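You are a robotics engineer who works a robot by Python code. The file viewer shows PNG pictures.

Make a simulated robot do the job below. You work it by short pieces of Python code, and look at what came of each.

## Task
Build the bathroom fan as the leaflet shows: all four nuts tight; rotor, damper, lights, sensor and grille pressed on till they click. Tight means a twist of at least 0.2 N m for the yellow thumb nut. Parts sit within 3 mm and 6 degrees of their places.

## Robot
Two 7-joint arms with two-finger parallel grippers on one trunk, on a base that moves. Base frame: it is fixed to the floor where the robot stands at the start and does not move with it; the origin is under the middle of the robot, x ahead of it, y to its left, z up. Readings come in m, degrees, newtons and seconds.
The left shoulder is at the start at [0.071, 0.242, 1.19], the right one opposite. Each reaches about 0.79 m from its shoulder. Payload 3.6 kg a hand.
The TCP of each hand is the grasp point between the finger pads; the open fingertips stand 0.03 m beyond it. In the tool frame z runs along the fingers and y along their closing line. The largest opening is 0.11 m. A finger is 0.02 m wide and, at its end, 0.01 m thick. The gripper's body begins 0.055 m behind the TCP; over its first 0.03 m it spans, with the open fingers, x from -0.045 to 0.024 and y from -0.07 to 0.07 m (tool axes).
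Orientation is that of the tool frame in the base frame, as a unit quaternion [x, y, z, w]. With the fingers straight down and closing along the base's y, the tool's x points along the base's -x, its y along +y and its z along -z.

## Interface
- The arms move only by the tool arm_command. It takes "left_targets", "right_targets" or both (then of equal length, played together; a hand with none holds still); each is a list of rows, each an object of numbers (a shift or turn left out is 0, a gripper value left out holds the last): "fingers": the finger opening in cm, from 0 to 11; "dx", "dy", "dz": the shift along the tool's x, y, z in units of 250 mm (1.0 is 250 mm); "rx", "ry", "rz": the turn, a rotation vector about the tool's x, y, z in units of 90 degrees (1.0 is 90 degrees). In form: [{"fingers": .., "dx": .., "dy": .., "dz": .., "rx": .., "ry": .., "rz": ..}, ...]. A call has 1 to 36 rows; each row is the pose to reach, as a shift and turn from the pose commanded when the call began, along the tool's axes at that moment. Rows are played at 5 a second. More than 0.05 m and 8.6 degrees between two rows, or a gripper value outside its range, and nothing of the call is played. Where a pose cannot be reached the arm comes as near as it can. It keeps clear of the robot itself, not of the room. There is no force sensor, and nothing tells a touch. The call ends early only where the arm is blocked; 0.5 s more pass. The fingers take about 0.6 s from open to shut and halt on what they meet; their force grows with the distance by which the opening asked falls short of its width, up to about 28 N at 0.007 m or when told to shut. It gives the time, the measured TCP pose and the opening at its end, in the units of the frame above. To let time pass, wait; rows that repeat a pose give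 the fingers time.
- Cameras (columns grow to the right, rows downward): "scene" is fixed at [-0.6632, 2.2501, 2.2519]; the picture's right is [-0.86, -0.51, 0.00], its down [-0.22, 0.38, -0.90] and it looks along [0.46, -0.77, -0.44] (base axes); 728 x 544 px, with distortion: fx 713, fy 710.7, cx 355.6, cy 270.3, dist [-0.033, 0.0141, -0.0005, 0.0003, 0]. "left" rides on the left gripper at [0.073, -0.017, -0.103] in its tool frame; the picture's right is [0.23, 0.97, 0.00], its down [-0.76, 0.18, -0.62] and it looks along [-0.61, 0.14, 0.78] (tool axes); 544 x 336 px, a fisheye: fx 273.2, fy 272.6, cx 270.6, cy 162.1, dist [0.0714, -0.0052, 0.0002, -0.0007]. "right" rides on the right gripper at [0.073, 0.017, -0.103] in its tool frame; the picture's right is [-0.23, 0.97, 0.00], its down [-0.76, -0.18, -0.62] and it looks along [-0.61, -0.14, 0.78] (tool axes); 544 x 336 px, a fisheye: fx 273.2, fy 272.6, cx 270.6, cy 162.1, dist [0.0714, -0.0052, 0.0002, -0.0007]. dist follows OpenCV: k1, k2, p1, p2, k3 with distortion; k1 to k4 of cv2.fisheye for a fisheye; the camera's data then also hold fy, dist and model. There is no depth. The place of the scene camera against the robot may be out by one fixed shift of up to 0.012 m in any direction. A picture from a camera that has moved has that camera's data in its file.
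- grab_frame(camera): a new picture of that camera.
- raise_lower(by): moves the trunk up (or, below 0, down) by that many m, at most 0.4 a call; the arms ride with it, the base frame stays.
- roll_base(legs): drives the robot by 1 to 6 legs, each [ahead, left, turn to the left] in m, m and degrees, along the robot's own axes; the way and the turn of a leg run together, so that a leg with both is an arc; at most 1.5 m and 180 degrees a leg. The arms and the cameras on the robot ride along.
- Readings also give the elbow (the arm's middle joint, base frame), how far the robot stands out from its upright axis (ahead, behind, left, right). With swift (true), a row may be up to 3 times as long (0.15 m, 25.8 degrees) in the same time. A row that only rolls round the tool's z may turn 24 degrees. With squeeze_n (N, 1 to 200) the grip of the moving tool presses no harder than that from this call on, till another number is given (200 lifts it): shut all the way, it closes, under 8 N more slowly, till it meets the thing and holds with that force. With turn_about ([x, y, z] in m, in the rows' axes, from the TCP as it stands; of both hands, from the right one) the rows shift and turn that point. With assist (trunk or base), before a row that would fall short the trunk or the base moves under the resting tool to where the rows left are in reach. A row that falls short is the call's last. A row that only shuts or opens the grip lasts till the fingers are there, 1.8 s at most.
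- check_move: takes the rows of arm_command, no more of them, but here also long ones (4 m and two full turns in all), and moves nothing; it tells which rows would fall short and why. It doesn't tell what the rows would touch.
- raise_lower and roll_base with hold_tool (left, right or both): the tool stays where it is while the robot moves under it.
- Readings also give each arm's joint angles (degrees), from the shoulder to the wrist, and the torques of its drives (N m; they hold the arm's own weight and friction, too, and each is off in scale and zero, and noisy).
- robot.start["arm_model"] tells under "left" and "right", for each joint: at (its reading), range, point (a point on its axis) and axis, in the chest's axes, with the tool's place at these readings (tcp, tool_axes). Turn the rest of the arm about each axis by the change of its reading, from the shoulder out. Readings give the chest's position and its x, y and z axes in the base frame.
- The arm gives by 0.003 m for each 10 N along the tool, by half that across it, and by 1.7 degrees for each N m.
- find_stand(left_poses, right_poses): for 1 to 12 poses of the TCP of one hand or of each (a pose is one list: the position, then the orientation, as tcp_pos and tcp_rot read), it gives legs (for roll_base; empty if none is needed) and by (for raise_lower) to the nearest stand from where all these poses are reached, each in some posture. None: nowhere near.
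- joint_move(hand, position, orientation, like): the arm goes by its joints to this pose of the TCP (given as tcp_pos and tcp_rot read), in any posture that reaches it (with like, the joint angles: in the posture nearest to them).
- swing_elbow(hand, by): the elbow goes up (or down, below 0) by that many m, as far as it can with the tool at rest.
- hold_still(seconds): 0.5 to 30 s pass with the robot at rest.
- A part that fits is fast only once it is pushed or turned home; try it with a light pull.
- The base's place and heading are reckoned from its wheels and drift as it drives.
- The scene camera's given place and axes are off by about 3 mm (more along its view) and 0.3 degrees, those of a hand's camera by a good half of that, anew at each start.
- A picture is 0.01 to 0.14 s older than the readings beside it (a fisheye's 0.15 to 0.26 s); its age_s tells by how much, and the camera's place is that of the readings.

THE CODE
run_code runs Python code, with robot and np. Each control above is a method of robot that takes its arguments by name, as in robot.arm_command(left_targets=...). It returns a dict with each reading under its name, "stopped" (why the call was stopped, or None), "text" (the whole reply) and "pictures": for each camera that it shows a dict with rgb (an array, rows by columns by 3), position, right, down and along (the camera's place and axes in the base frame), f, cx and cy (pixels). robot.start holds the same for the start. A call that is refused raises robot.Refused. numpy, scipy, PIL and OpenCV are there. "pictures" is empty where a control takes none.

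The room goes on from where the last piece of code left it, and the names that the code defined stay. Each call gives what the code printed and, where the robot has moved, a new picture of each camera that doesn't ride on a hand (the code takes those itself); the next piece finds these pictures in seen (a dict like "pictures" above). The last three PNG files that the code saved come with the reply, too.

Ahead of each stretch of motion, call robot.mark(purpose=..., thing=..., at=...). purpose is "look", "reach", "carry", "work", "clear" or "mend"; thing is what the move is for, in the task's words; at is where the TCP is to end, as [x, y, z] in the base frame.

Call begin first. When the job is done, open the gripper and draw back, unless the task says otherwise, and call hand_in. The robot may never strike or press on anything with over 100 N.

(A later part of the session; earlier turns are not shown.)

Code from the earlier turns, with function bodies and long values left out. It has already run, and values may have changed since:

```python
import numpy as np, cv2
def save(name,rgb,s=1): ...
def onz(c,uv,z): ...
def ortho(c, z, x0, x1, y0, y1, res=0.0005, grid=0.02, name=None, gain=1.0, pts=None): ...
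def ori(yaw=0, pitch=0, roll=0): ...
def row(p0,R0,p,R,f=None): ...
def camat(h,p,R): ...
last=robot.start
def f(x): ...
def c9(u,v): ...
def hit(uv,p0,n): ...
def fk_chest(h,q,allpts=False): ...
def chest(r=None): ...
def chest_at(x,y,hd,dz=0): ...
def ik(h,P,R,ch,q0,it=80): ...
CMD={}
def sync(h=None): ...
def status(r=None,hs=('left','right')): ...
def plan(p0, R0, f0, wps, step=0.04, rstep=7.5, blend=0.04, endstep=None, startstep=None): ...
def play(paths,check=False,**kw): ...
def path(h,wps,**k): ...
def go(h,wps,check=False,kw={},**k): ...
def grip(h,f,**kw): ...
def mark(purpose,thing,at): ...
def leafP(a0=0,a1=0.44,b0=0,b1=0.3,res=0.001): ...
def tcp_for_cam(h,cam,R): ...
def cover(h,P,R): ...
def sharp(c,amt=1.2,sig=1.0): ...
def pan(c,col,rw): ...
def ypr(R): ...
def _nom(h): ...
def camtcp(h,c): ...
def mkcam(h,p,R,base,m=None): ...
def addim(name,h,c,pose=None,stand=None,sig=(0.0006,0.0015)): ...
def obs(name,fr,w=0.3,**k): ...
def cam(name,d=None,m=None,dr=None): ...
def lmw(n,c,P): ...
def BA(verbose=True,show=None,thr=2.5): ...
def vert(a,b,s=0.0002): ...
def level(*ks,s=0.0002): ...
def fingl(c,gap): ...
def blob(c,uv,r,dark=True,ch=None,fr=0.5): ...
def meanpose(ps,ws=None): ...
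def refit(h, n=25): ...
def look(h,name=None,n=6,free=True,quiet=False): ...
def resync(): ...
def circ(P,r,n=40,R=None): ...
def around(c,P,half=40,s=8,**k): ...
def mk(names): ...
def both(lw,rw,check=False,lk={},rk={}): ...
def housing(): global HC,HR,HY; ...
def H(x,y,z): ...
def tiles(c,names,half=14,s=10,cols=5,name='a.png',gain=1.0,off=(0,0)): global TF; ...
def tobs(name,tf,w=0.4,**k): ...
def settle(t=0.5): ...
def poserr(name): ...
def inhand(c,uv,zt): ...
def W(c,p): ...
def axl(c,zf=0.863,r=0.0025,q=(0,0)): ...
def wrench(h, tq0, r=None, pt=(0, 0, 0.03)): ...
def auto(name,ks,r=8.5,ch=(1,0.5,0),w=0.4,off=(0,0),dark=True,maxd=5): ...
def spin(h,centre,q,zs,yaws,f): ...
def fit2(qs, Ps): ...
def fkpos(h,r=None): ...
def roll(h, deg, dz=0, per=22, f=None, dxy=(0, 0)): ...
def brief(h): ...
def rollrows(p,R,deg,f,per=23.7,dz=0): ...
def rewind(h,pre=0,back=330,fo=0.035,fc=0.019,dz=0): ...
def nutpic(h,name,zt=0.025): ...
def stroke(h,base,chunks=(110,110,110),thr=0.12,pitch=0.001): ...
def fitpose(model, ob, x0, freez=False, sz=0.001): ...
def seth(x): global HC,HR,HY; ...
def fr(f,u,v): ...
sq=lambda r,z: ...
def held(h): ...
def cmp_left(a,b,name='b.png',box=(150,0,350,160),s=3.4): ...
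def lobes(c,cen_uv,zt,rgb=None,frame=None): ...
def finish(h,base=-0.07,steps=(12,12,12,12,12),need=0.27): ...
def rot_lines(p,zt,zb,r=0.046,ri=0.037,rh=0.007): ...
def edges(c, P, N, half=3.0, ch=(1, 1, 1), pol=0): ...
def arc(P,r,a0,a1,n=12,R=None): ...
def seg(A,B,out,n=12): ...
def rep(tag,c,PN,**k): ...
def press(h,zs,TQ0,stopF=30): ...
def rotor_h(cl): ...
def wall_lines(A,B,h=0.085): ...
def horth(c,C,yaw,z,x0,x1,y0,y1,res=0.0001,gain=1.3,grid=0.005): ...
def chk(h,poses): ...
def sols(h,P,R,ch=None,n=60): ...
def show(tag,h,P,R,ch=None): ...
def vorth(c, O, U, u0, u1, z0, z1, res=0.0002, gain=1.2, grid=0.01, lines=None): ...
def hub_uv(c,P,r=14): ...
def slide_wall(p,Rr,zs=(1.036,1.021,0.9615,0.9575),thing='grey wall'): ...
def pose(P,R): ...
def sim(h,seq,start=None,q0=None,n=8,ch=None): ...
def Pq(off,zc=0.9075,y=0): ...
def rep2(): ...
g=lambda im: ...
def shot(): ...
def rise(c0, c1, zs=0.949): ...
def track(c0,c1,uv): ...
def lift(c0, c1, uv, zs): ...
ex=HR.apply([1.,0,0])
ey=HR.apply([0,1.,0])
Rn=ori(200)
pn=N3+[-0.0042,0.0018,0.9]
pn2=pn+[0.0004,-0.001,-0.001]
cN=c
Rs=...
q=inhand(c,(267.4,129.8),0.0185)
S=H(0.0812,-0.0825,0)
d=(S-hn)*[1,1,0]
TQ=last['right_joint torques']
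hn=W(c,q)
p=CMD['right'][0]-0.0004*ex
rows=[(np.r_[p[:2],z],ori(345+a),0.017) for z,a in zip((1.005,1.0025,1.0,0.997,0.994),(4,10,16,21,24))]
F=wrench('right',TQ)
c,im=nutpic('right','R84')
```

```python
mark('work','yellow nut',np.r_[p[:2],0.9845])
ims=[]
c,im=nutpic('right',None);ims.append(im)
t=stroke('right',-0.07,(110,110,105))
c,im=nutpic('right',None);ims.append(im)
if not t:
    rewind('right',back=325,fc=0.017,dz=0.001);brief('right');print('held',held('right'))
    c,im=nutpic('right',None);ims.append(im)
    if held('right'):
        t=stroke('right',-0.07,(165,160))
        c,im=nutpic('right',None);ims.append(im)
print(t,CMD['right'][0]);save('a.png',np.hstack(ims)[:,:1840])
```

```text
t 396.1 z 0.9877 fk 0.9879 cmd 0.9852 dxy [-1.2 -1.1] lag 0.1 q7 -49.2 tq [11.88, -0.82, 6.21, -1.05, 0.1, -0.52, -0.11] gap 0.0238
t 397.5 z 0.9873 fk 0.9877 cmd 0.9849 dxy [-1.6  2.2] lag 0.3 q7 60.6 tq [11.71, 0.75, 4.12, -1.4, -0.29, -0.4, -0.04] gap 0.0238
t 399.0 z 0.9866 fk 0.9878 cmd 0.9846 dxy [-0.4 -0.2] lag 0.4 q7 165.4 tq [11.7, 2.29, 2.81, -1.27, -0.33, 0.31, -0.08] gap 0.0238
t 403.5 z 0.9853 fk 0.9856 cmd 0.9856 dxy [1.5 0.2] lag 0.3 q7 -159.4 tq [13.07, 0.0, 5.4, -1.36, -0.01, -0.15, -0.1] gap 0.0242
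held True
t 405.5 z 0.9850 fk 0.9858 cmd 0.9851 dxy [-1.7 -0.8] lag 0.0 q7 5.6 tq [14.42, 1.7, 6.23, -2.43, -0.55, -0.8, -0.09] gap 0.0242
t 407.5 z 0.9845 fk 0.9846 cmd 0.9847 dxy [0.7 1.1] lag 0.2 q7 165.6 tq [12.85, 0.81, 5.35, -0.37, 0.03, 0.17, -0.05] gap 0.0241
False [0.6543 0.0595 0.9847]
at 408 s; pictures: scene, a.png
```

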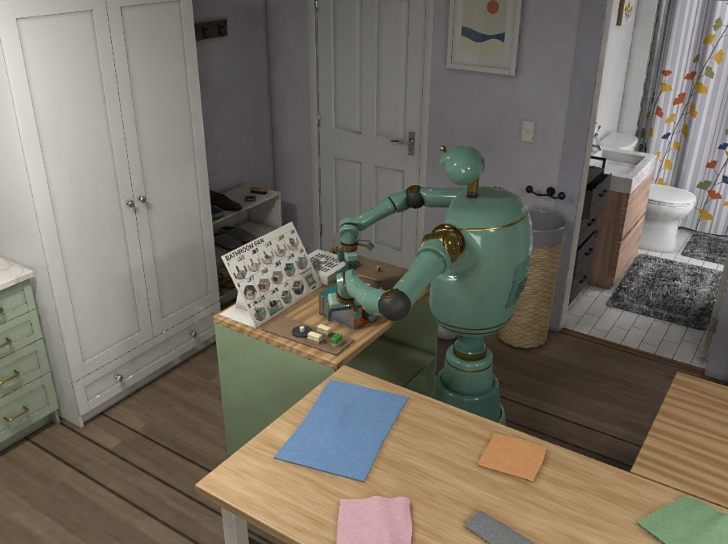

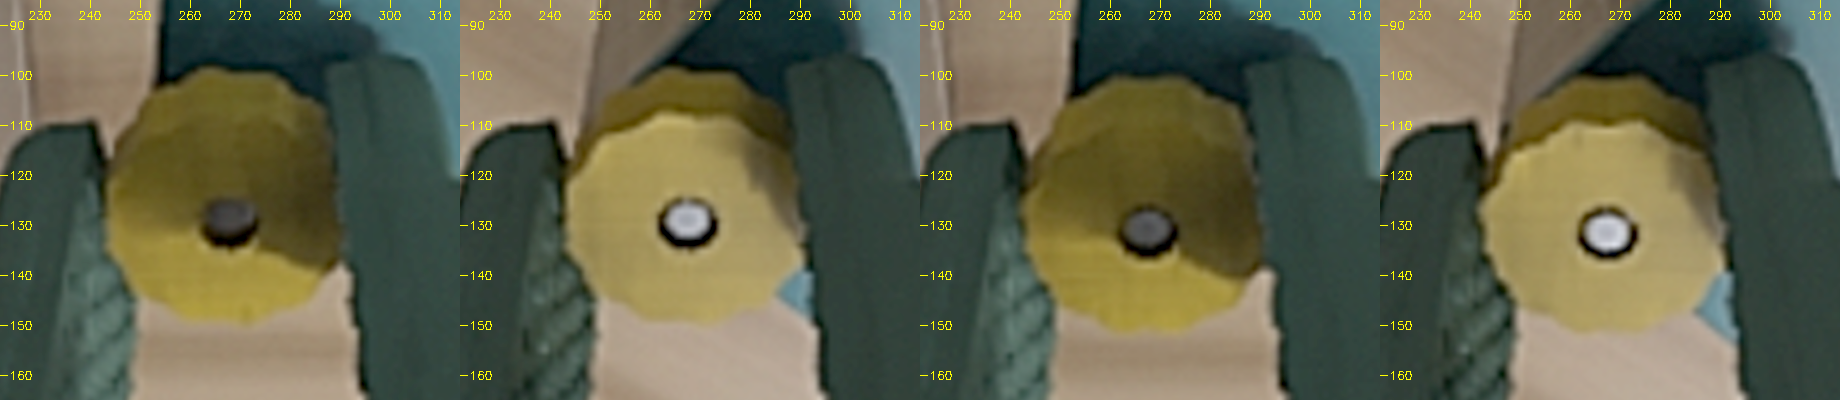

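```python
ims=[]
for ch in ((165,160),(110,110,105),(60,60,60,70,75)):
    rewind('right',back=325,fc=0.017,dz=0.0009);brief('right');print('held',held('right'))
    if not held('right') or last['stopped']: break
    t=stroke('right',-0.07,ch)
    c,im=nutpic('right',None);ims.append(im)
    if t: break
print(t,CMD['right'][0]);save('a.png',np.hstack(ims)[:,:1840])
```

```text
t 411.7 z 0.9845 fk 0.9851 cmd 0.9856 dxy [0.5 0.7] lag 0.3 q7 -159.4 tq [13.3, 0.93, 5.38, -1.38, -0.14, 0.03, -0.06] gap 0.0241
held True
t 414.0 z 0.9838 fk 0.9839 cmd 0.9851 dxy [-0.1  1. ] lag -0.3 q7 6.1 tq [14.93, -0.24, 6.7, -1.45, -0.18, -0.51, -0.06] gap 0.0242
t 416.2 z 0.9841 fk 0.9848 cmd 0.9847 dxy [0.7 0.7] lag -0.1 q7 166.2 tq [13.82, 1.92, 5.63, -0.72, 0.14, 0.49, -0.08] gap 0.024
t 420.4 z 0.9854 fk 0.9862 cmd 0.9856 dxy [-0.1  0.5] lag 0.2 q7 -159.2 tq [13.27, 1.31, 6.2, -1.43, 0.03, 0.03, -0.12] gap 0.0239
held True
t 421.8 z 0.9851 fk 0.9851 cmd 0.9853 dxy [-0.2  0.5] lag -0.0 q7 -49.0 tq [13.56, 0.22, 5.87, -1.63, -0.11, -0.18, -0.08] gap 0.0237
t 423.3 z 0.9850 fk 0.9843 cmd 0.9850 dxy [0.7 0.3] lag -0.2 q7 60.7 tq [13.23, 0.24, 6.14, -1.32, -0.02, -0.13, -0.12] gap 0.0237
t 424.7 z 0.9847 fk 0.9840 cmd 0.9847 dxy [0.8 0.4] lag 0.0 q7 165.6 tq [14.39, -0.08, 6.28, -1.12, -0.14, -0.27, -0.05] gap 0.0237
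t 429.1 z 0.9858 fk 0.9852 cmd 0.9856 dxy [1.1 0.7] lag 0.1 q7 -159.9 tq [12.87, 0.92, 5.01, -0.65, 0.15, 0.17, -0.06] gap 0.0242
held True
t 430.2 z 0.9857 fk 0.9847 cmd 0.9854 dxy [ 0.3 -0.3] lag -0.1 q7 -99.5 tq [13.06, -1.47, 6.12, -0.89, 0.32, -0.01, -0.08] gap 0.024
t 431.2 z 0.9846 fk 0.9855 cmd 0.9853 dxy [-0.9  0.3] lag -0.0 q7 -38.8 tq [13.33, -2.04, 7.06, -0.76, 0.25, -0.49, -0.05] gap 0.024
t 432.1 z 0.9855 fk 0.9850 cmd 0.9851 dxy [-0.2 -0.1] lag 0.8 q7 19.9 tq [13.25, -0.36, 5.85, -1.6, 0.12, -0.2, 0.17] gap 0.024
True [0.6543 0.0595 0.9851]
at 432 s; pictures: scene, a.png
```

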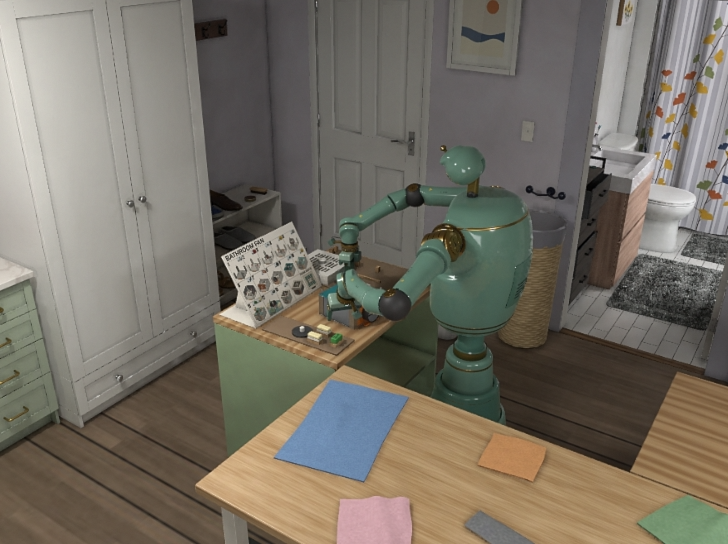

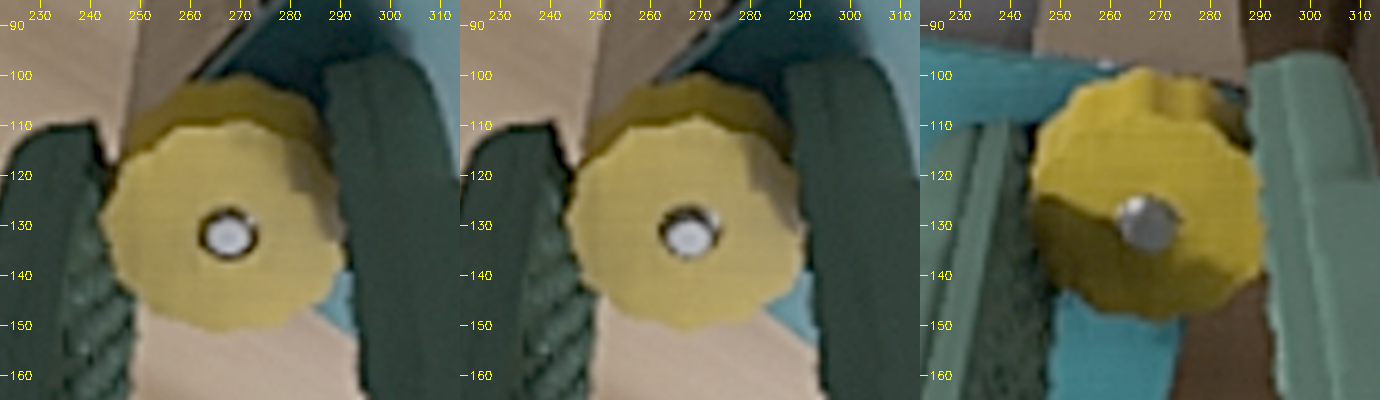

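```python
out=finish('right',base=-0.07,steps=(12,12,12,12),need=0.27)
save('a.png',np.hstack([ims[-1]]+out)[:,:1840])
```

```text
t 433.1 z 0.9855 fk 0.9858 cmd 0.9851 dxy [0.5 0.8] lag 0.8 q7 32.2 tq [12.82, -1.0, 6.22, -1.01, 0.42, -0.01, 0.23] gap 0.0244
t 433.8 z 0.9853 fk 0.9846 cmd 0.9851 dxy [0.6 0.5] lag 0.6 q7 43.9 tq [13.13, -0.33, 5.67, -1.38, 0.12, -0.07, 0.05] gap 0.0251
peak 0.30000000000000004
at 434 s; pictures: scene, a.png
```

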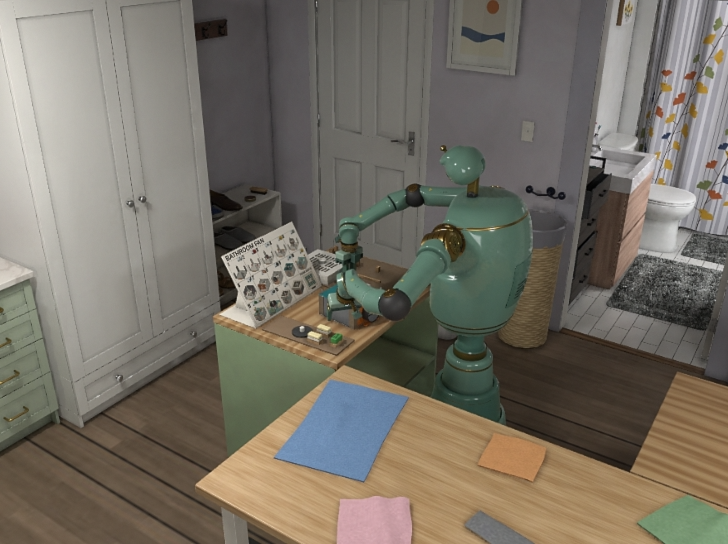

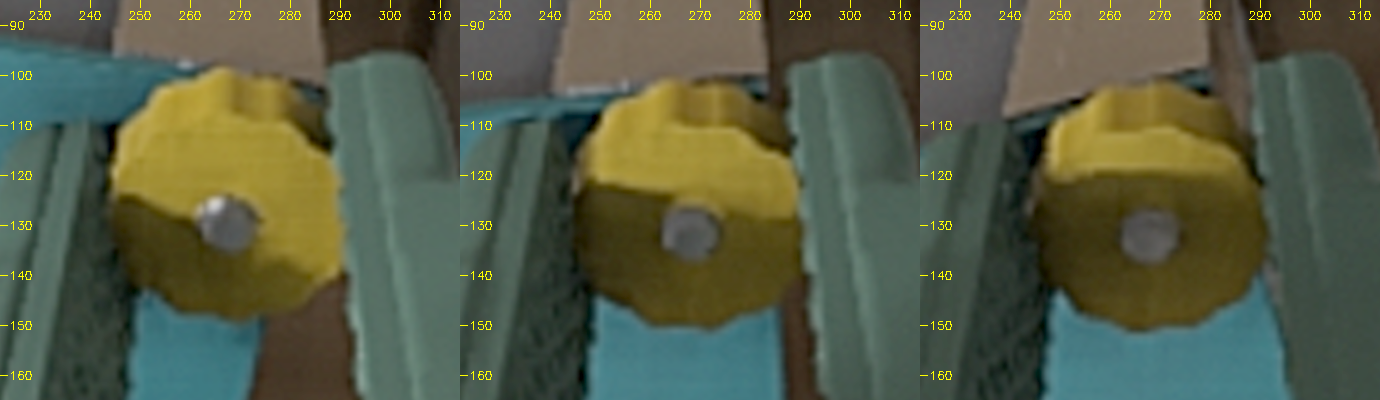

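```python
pc,Rc=CMD['right'];pc=pc.copy()
mark('clear','yellow nut',pc+[0,0,0.05])
grip('right',0.04)
N4=np.array([0.4965,-0.2685,0]);Rn=ori(225)
rw=[(pc+[0,0,0.045],Rc,0.04),(np.array([0.57,-0.11,1.02]),ori(195),0.042),(N4+[0,0,0.965],Rn,0.042),(N4+[0,0,0.928],Rn,0.042)]
sim('right',rw+[(H(-0.081,0.081,1.02),ori(365))])
mark('reach','yellow nut',N4+[0,0,0.928])
go('right',rw,step=0.035,blend=0.025,endstep=0.012);brief('right')
settle()
c=look('right','R85');cl=look('left','L85');save('a.png',c['rgb'],2);save('b.png',horth(c,N4,0,0.880,-0.025,0.025,-0.025,0.025,res=0.0001))
save('c.png',cl['rgb'][::-1,::-1][120:300,250:480].copy(),4)
print(c['tp']-N4)
```

```text
[0.654 0.059 1.03 ] [  97.    2. -118.   59.  -94.   81.   45.] err 0.0000 turn 0 elbow [ 0.47 -0.14  1.32]
[ 0.57 -0.11  1.02] [ 106.   35. -127.  100. -103.   69.   27.] err 0.0000 turn 30 elbow [ 0.42 -0.31  1.36]
[ 0.496 -0.268  0.965] [ 110.   59. -144.  110. -111.   59.  -12.] err 0.0000 turn 30 elbow [ 0.33 -0.41  1.34]
[ 0.496 -0.268  0.928] [ 103.   57. -142.  106. -112.   54.   -9.] err 0.0001 turn 0 elbow [ 0.34 -0.41  1.32]
[0.525 0.25  1.02 ] [  91.  -22. -111.   56. -105.   86. -133.] err 0.0001 turn 140 elbow [ 0.43 -0.01  1.29]
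t 438.0 z 0.9273 fk 0.9254 cmd 0.9280 dxy [1.4 1.1] lag 0.1 q7 -14.2 tq [8.74, 1.0, 6.65, 1.06, -0.07, 0.03, -0.06] gap 0.0421
right R85 pose [ 0.4967 -0.2679  0.9273] [-134.93   -0.05   -0.06] meas-cmd mm [ 0.4  1.2 -1.1] deg [-0.03 -0.14  0.13] gap 0.0421
left L85 pose [0.4681 0.4197 1.0295] [-44.92  30.     0.1 ] meas-cmd mm [-2.7 -0.3 -0.5] deg [-0.08  0.14  0.01] gap 0.0806
[0.0002 0.0006 0.9273]
at 439 s; pictures: scene, a.png, b.png, c.png
```

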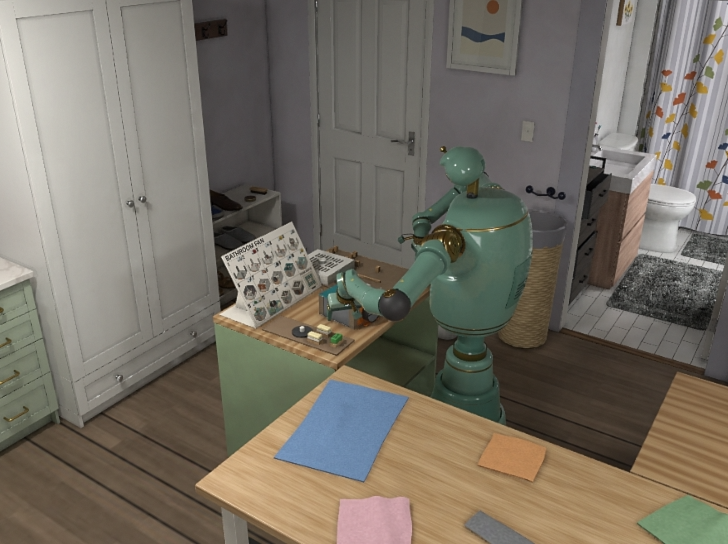

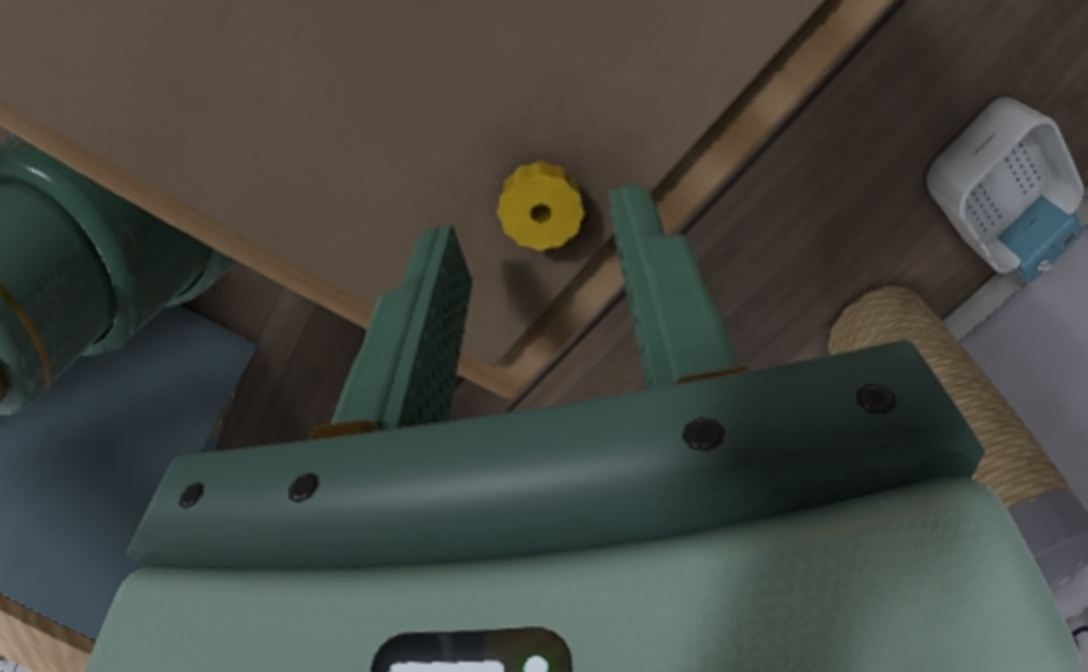

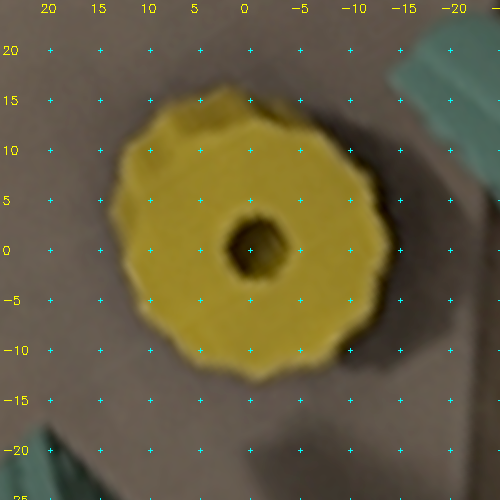

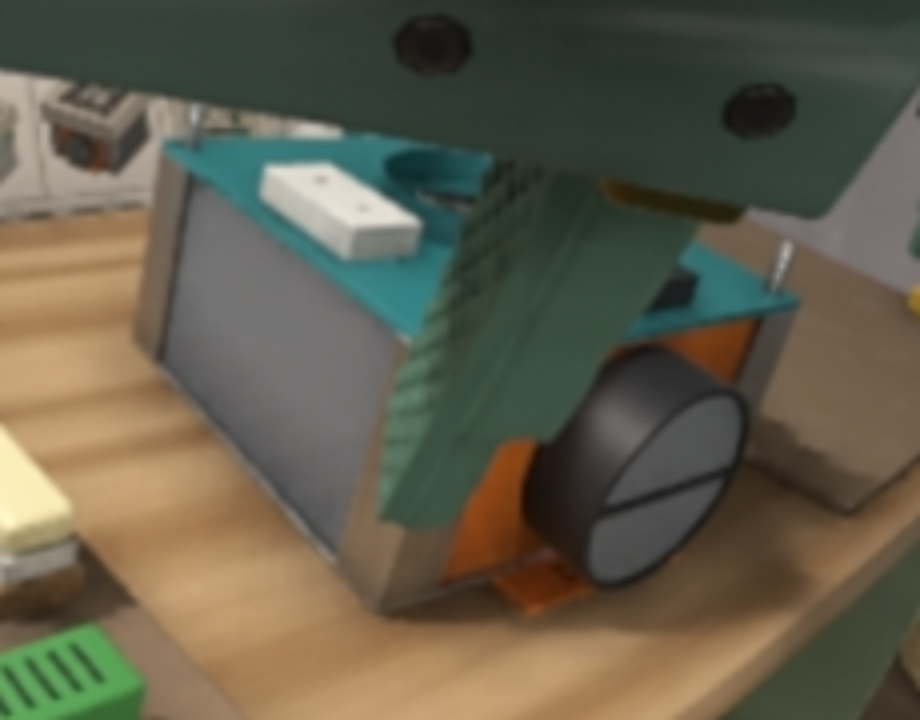

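```python
pn=N4+[0.0,-0.0009,0.8992]
mark('reach','yellow nut',pn)
go('right',[(pn+[0,0,0.014],Rn,0.04),(pn,Rn,0.036)],step=0.012,blend=0.003,endstep=0.006)
grip('right',0.017);brief('right');print(held('right'))
c=look('right','R86');cN=c
if held('right'):
    SF=H(-0.081,0.081,0);Rs=ori(365)
    ph=SF+[0,0,1.014]
    rw=[(pn+[0,0,0.05],ori(229)),(np.array([0.50,-0.10,1.02]),ori(280)),(np.array([0.515,0.08,1.04]),ori(325)),(SF+[0,-0.015,1.038],ori(360)),(ph,Rs)]
    chk('right',rw)
    mark('carry','yellow nut',ph)
    go('right',rw,step=0.04,rstep=8.2,blend=0.025,endstep=0.008);brief('right')
    settle();status()
    c=look('right','R87');save('a.png',c['rgb'],2)
    save('b.png',np.hstack([cN['rgb'][80:170,220:320],c['rgb'][80:170,220:320]]),7)
    save('c.png',horth(c,HC,HY,0.952,-0.11,-0.04,0.04,0.11,res=0.0001))
    print(HR.inv().apply(c['tp']-HC),HR.inv().apply(c['position']-HC))
```

```text
t 440.9 z 0.8984 fk 0.8973 cmd 0.8992 dxy [1. 0.] lag 0.2 q7 -13.4 tq [8.68, 2.1, 6.3, 0.69, 0.09, 0.03, -0.11] gap 0.0248
True
right R86 pose [ 0.497  -0.2698  0.8989] [-134.91    0.06    0.07] meas-cmd mm [ 0.8 -0.7 -0.4] deg [0.02 0.19 0.16] gap 0.0248
every row is in reach
t 445.4 z 1.0135 fk 1.0116 cmd 1.0140 dxy [0.2 3. ] lag 0.0 q7 -132.9 tq [11.12, 1.26, 6.08, -0.93, -0.04, -0.03, -0.06] gap 0.0247
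t 445.9 stopped: None
left [0.467  0.4199 1.0289] yaw/pitch/roll [-44.85  29.92   0.2 ] gap 0.0806 q [-20.3, 79.2, 4.8, 128.3, 91.7, -60.5, 6.0] tq [6.27, 8.94, 5.95, 2.75, 0.1, 0.49, 0.13] elbow [0.1563, 0.6338, 1.2455]
right [0.525  0.2526 1.0135] yaw/pitch/roll [5.04 0.11 0.01] gap 0.0247 q [93.8, -23.7, -115.9, 54.9, -97.4, 81.8, -132.8] tq [11.01, 1.25, 6.01, -1.08, 0.04, 0.02, -0.08] elbow [0.4317, -0.0045, 1.2988]
right R87 pose [0.5253 0.2511 1.0132] [5.05 0.07 0.  ] meas-cmd mm [ 1.3  2.1 -1.3] deg [ 0.02 -0.11  0.11] gap 0.0247
[-0.0806  0.0822  1.0132] [-0.1551  0.0804  1.1148]
at 446 s; pictures: scene, a.png, b.png, c.png
```

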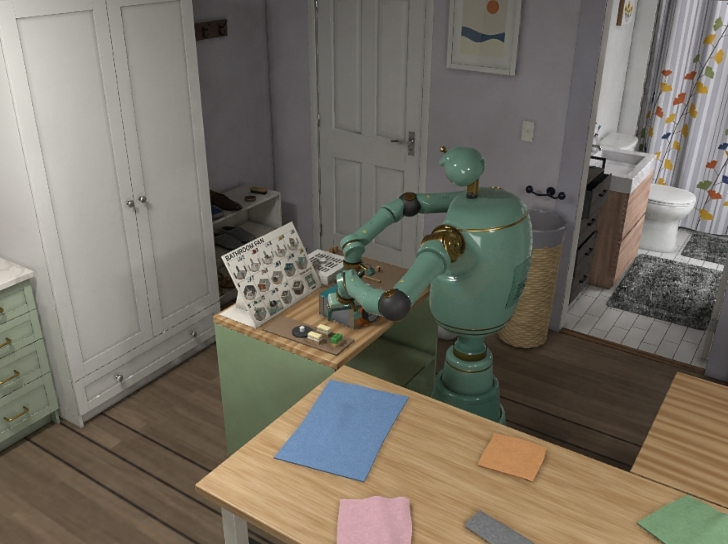

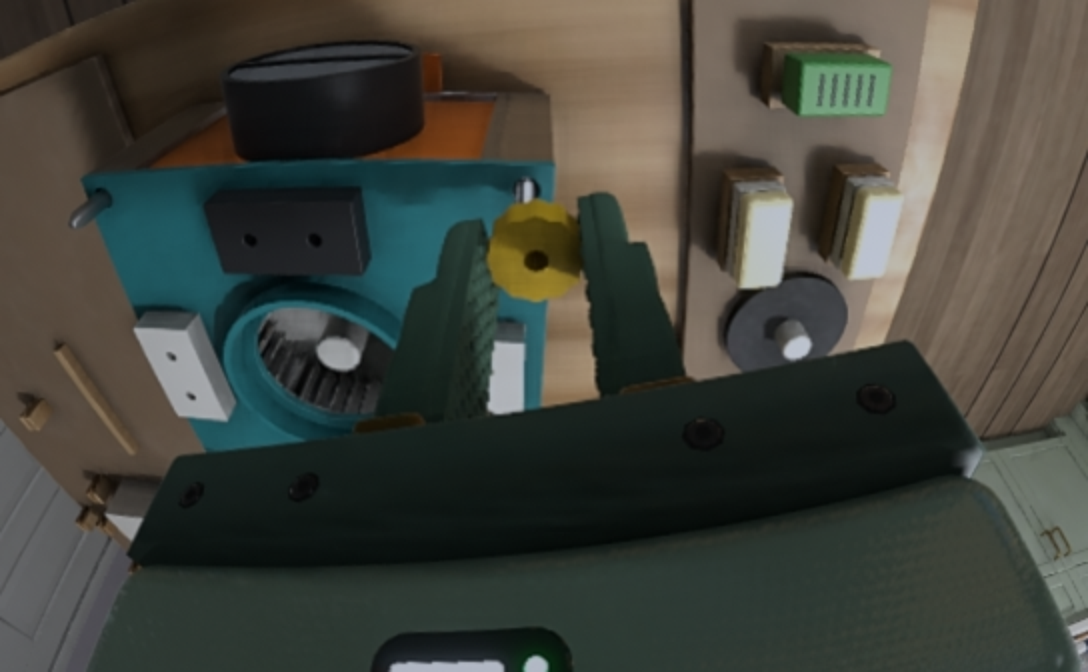

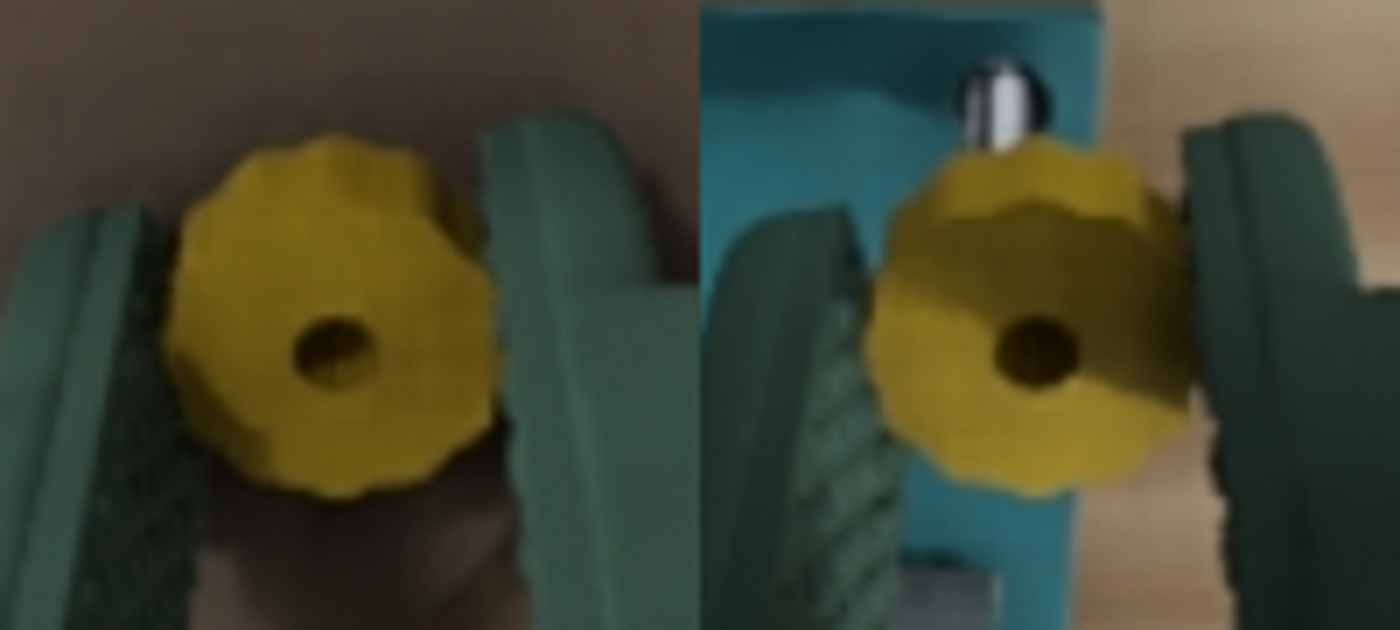

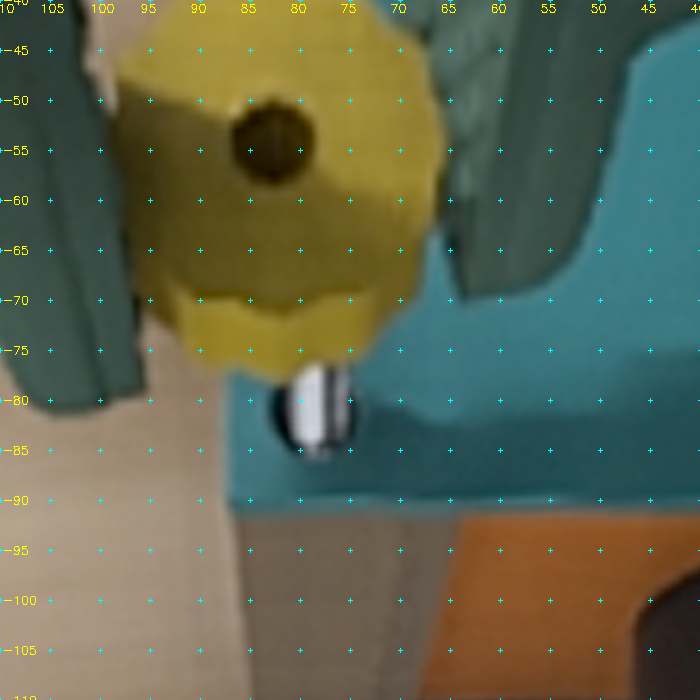

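```python
q=inhand(c,(267.5,129.8),0.0189);print('nut in hand',q)
hn=W(c,q);S=H(-0.0815,0.0781,0);d=(S-hn)*[1,1,0];print('delta',d, HR.inv().apply(hn-HC))
p=CMD['right'][0]+d
chk('right',[(np.r_[p[:2],0.984],Rs)])
mark('carry','yellow nut',np.r_[p[:2],0.99])
go('right',[(np.r_[p[:2],1.006],Rs)],step=0.005);brief('right');settle()
TQ=last['right_joint torques']
c=look('right','R88');hn=W(c,q);print(HR.inv().apply(hn-HC))
save('c.png',horth(c,HC,HY,0.952,-0.11,-0.04,0.04,0.11,res=0.0001))
```

```text
nut in hand [ 0.0001 -0.0001  0.0189]
delta [-0.0016 -0.0037 -0.    ] [-0.0806  0.0821  0.9943]
every row is in reach
t 447.0 z 1.0059 fk 1.0046 cmd 1.0060 dxy [-0.2  0.7] lag 0.0 q7 -131.1 tq [10.68, 1.23, 6.1, -0.71, 0.03, 0.02, -0.08] gap 0.0247
right R88 pose [0.5231 0.2463 1.0064] [ 5.04  0.07 -0.02] meas-cmd mm [0.1 0.1 0.7] deg [ 0.04 -0.13  0.09] gap 0.0247
[-0.0819  0.077   0.9875]
at 448 s; pictures: scene, c.png
```

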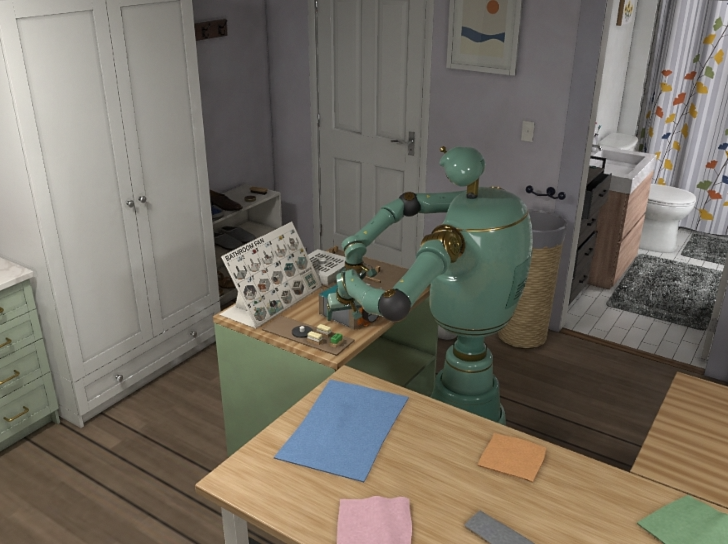

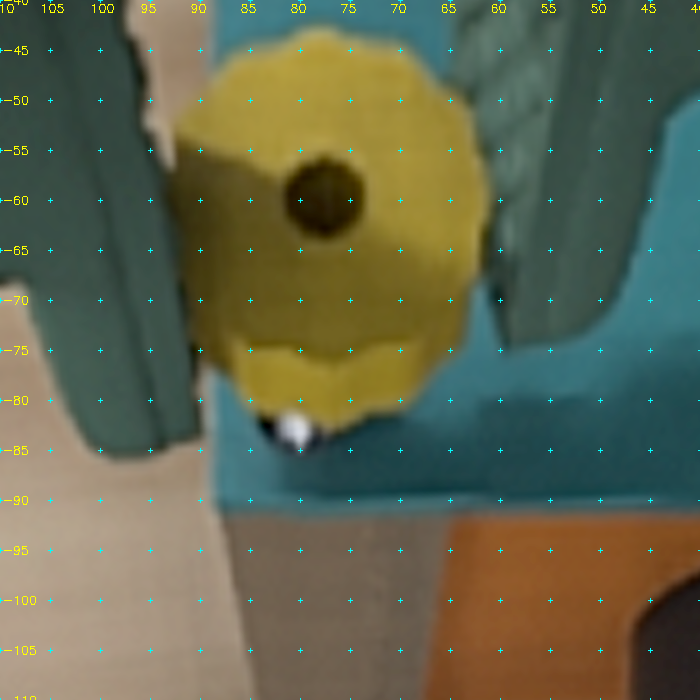

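```python
p=CMD['right'][0]+0.0016*ey
go('right',[(np.r_[p[:2],1.0045],Rs)],step=0.005);brief('right');settle()
c=look('right','R89');hn=W(c,q);print(HR.inv().apply(hn-HC))
save('c.png',horth(c,HC,HY,0.952,-0.11,-0.04,0.04,0.11,res=0.0001))
```

```text
t 448.2 z 1.0047 fk 1.0033 cmd 1.0045 dxy [-0.3 -0.5] lag 0.0 q7 -131.4 tq [10.52, -0.11, 5.9, -1.13, 0.1, 0.08, -0.11] gap 0.0247
right R89 pose [0.5234 0.2478 1.0047] [ 5.07  0.02 -0.  ] meas-cmd mm [ 0.2 -0.1  0.3] deg [-0.02 -0.04  0.13] gap 0.0247
[-0.0818  0.0785  0.9858]
at 449 s; pictures: scene, c.png
```

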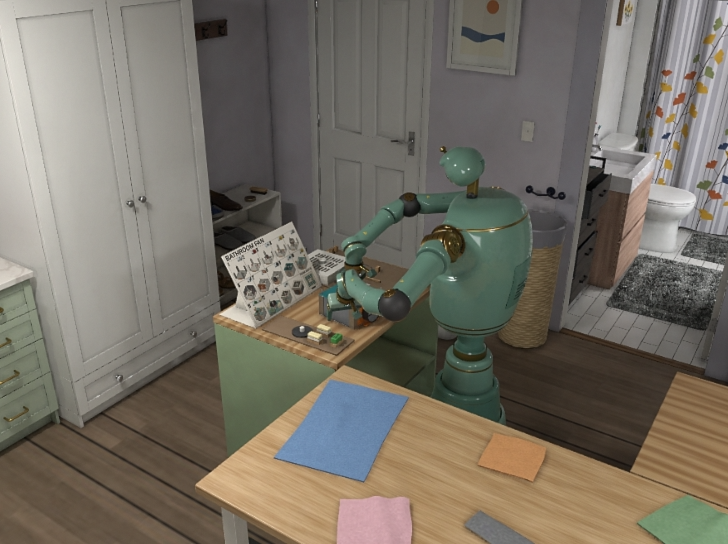

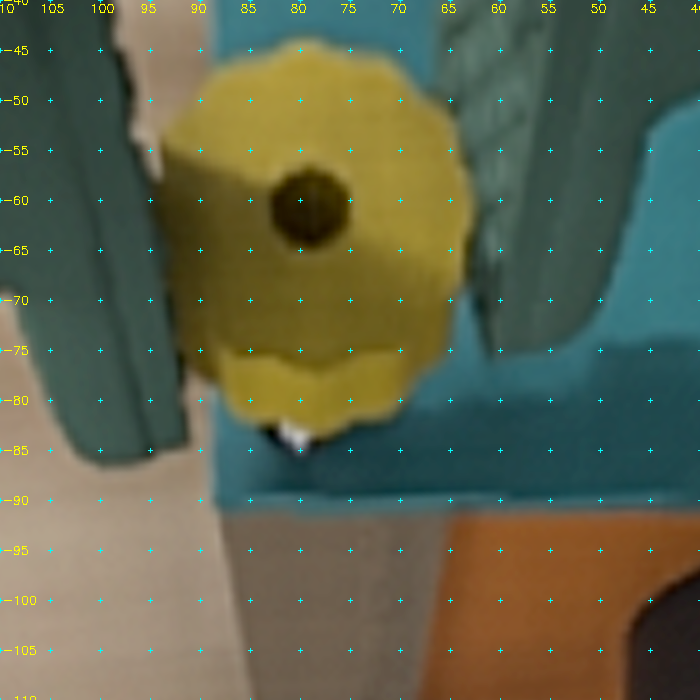

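```python
p=CMD['right'][0]+0.001*ey
rows=[(np.r_[p[:2],z],ori(365+a),0.017) for z,a in zip((1.0035,1.0015,0.9995,0.997,0.994),(5,11,17,23,28))]
play({'right':rows});brief('right');F=wrench('right',TQ);print(F)
if F[2]<4: press('right',(0.988,0.9855),TQ,stopF=4)
settle();c,im=nutpic('right',None);save('a.png',im)
```

```text
t 450.0 z 0.9940 fk 0.9926 cmd 0.9940 dxy [ 0.4 -0.5] lag 0.1 q7 -159.3 tq [9.81, -0.86, 5.94, 0.1, 0.56, 0.26, -0.08] gap 0.0247
[ 2.536  -0.2148  1.4834]
cmd 0.9880 z 0.9883 fk 0.9888 F [ 0.2 -0.9  2.8] gap 0.0247
cmd 0.9855 z 0.9883 fk 0.9887 F [ 1.7 -1.2  8.7] gap 0.0247
at 451 s; pictures: scene, a.png
```

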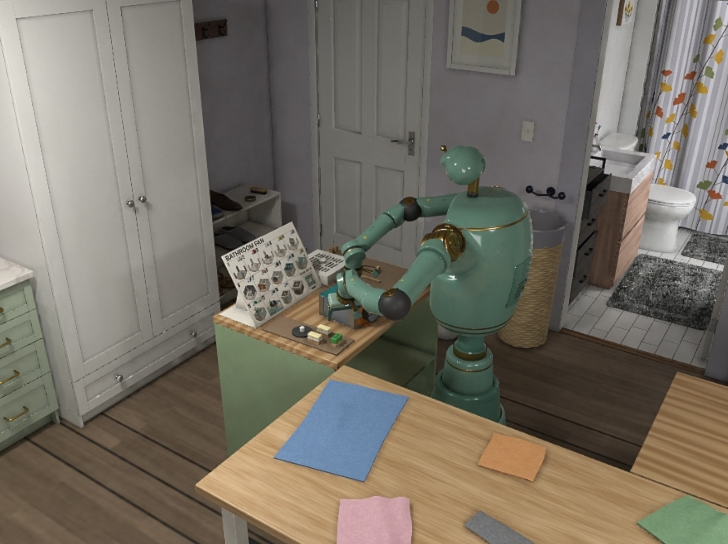

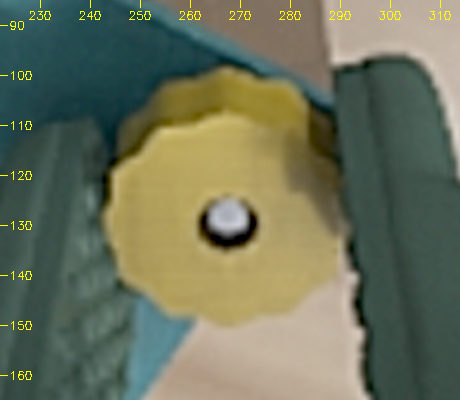

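```python
mark('work','yellow nut',np.r_[p[:2],0.985])
ims=[];t=False
for i,ch in enumerate(((325,),(325,),(325,),(215,110),(100,60,50,55,60))):
    if i:
        rewind('right',back=325,fc=0.017,dz=0.001);brief('right');print('held',held('right'))
        if not held('right') or last['stopped']: break
    t=stroke('right',-0.07,ch)
    c,im=nutpic('right',None);ims.append(im[::2,::2])
    if t or last['stopped']: break
print(t,CMD['right'][0]);save('a.png',np.hstack(ims))
```

```text
t 454.8 z 0.9856 fk 0.9871 cmd 0.9846 dxy [ 0.8 -0.1] lag 0.4 q7 155.5 tq [7.4, -4.65, 4.3, 1.45, 0.53, 0.24, -0.04] gap 0.0247
t 459.2 z 0.9855 fk 0.9854 cmd 0.9856 dxy [-0.6 -0.7] lag 0.1 q7 -160.2 tq [10.98, -1.0, 5.82, -0.48, 0.12, 0.05, -0.05] gap 0.0248
held True
t 462.7 z 0.9836 fk 0.9854 cmd 0.9847 dxy [ 0.4 -0.2] lag -0.3 q7 156.2 tq [11.18, -5.02, 7.41, 1.99, 0.13, -0.22, -0.06] gap 0.0247
t 466.9 z 0.9839 fk 0.9857 cmd 0.9857 dxy [0.6 0.3] lag 0.2 q7 -160.5 tq [10.18, -1.0, 5.8, -0.48, 0.27, 0.15, -0.06] gap 0.0248
held True
t 470.3 z 0.9833 fk 0.9847 cmd 0.9848 dxy [0.5 0.2] lag -0.2 q7 156.7 tq [10.61, -5.94, 6.2, 2.01, 0.34, 0.18, -0.02] gap 0.0244
t 475.1 z 0.9846 fk 0.9858 cmd 0.9858 dxy [ 1.4 -0.1] lag -0.0 q7 -160.4 tq [10.78, -0.28, 5.87, -0.46, 0.06, -0.02, -0.09] gap 0.0246
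held True
t 477.6 z 0.9841 fk 0.9840 cmd 0.9852 dxy [ 1.1 -0.2] lag -0.1 q7 51.7 tq [10.57, -3.64, 6.54, 0.56, 0.33, 0.28, -0.1] gap 0.0245
t 479.1 z 0.9838 fk 0.9844 cmd 0.9849 dxy [-0.7  1.4] lag -0.2 q7 156.6 tq [11.07, -3.75, 6.01, 1.81, 0.16, 0.2, -0.07] gap 0.0245
t 483.5 z 0.9863 fk 0.9864 cmd 0.9859 dxy [ 0.1 -1.2] lag 0.1 q7 -159.9 tq [10.01, -0.1, 5.74, -0.16, 0.26, 0.14, -0.13] gap 0.0244
held True
t 485.0 z 0.9841 fk 0.9851 cmd 0.9856 dxy [0.4 1.3] lag -0.3 q7 -60.9 tq [9.77, -1.3, 5.7, 0.1, 0.19, 0.21, -0.05] gap 0.0247
t 485.9 z 0.9855 fk 0.9857 cmd 0.9854 dxy [ 1.1 -0. ] lag 0.2 q7 -2.0 tq [10.17, -1.8, 5.98, 0.64, 0.45, 0.31, -0.01] gap 0.0241
t 487.0 z 0.9854 fk 0.9851 cmd 0.9853 dxy [0.6 0.2] lag 0.4 q7 46.5 tq [9.84, -3.23, 6.58, 0.68, 0.39, 0.08, 0.1] gap 0.0251
True [0.5235 0.2488 0.9853]
at 487 s; pictures: scene, a.png
```

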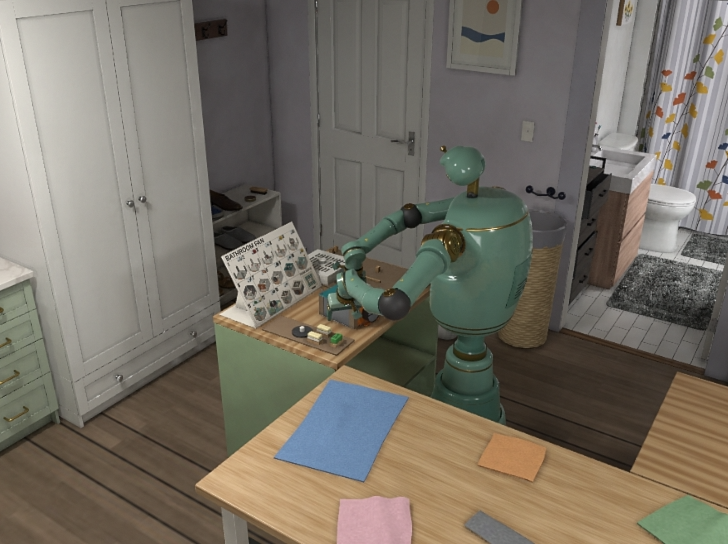

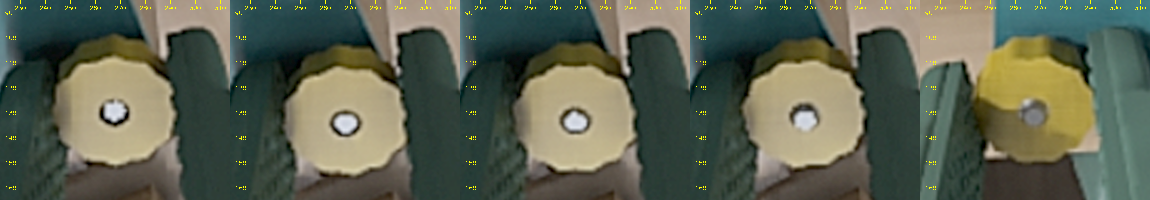

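```python
c,im0=nutpic('right',None)
out=finish('right',base=-0.07,steps=(10,10,10,10,10),need=0.27)
save('a.png',np.hstack([im0]+out)[::3,::3].copy(),2)
```

```text
t 487.7 z 0.9842 fk 0.9848 cmd 0.9853 dxy [-0.  -0.3] lag 0.1 q7 56.4 tq [9.9, -4.13, 6.72, 0.41, 0.22, 0.0, 0.05] gap 0.0249
t 488.4 z 0.9856 fk 0.9848 cmd 0.9853 dxy [0.4 0.2] lag 0.6 q7 65.6 tq [10.31, -2.91, 6.34, 0.88, 0.38, 0.3, 0.16] gap 0.0241
t 489.1 z 0.9855 fk 0.9866 cmd 0.9853 dxy [0.5 0.3] lag 0.5 q7 74.9 tq [9.4, -2.55, 5.48, 0.09, 0.1, 0.11, 0.21] gap 0.0245
peak 0.28
at 489 s; pictures: scene, a.png
```

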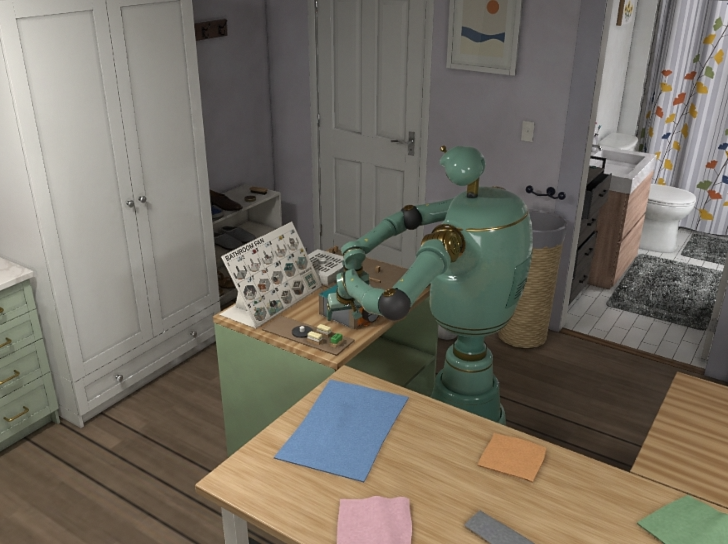

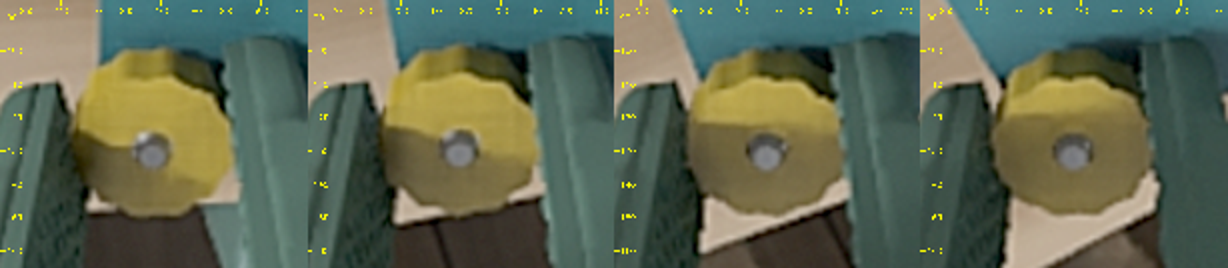

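```python
tq=[]
for i in range(8):
    r=robot.grab_frame(camera='right');tq.append(r['right_joint torques'][6] if 'right_joint torques' in r else np.nan)
print(tq,np.mean(tq))
c=look('right','R90',free=False);save('a.png',c['rgb'],2)
```

```text
[nan, nan, nan, nan, nan, nan, nan, nan] nan
right R90 pose [0.5239 0.2491 0.9855] [153.59   0.08  -0.17] meas-cmd mm [0.4 0.3 0.2] deg [-0.11  0.15  0.59] gap 0.0245
at 489 s; pictures: a.png
```

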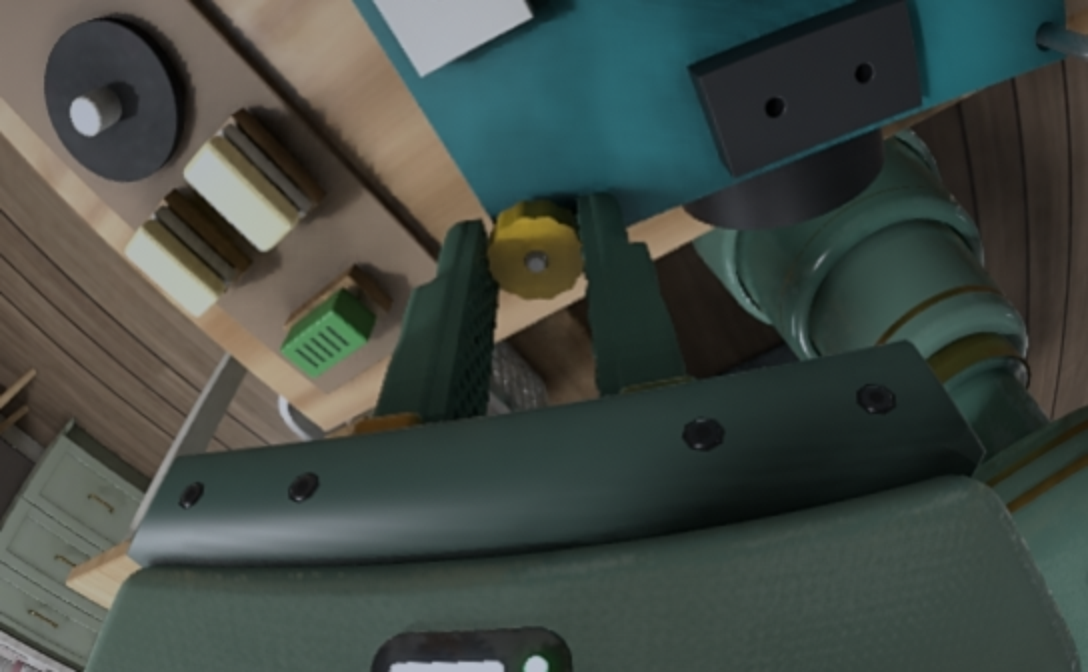

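```python
ims=[]
for k in ('R87','R90','L72'):
    ims.append(ortho(cam(k),0.900,0.48,0.71,0.32,0.45,res=0.00026,grid=0.01,gain=1.2));print(k,cam(k)['position'])
save('a.png',np.hstack(ims))
save('b.png',vorth(cam('L62'),np.array([0.505,0.39,0]),[0,-1,0],-0.05,0.05,0.86,0.92,res=0.0001,grid=0.005))
```

```text
R87 [0.4518 0.2629 1.1148]
R90 [0.5806 0.2009 1.0871]
L72 [0.3755 0.4899 1.0842]
at 489 s; pictures: a.png, b.png
```

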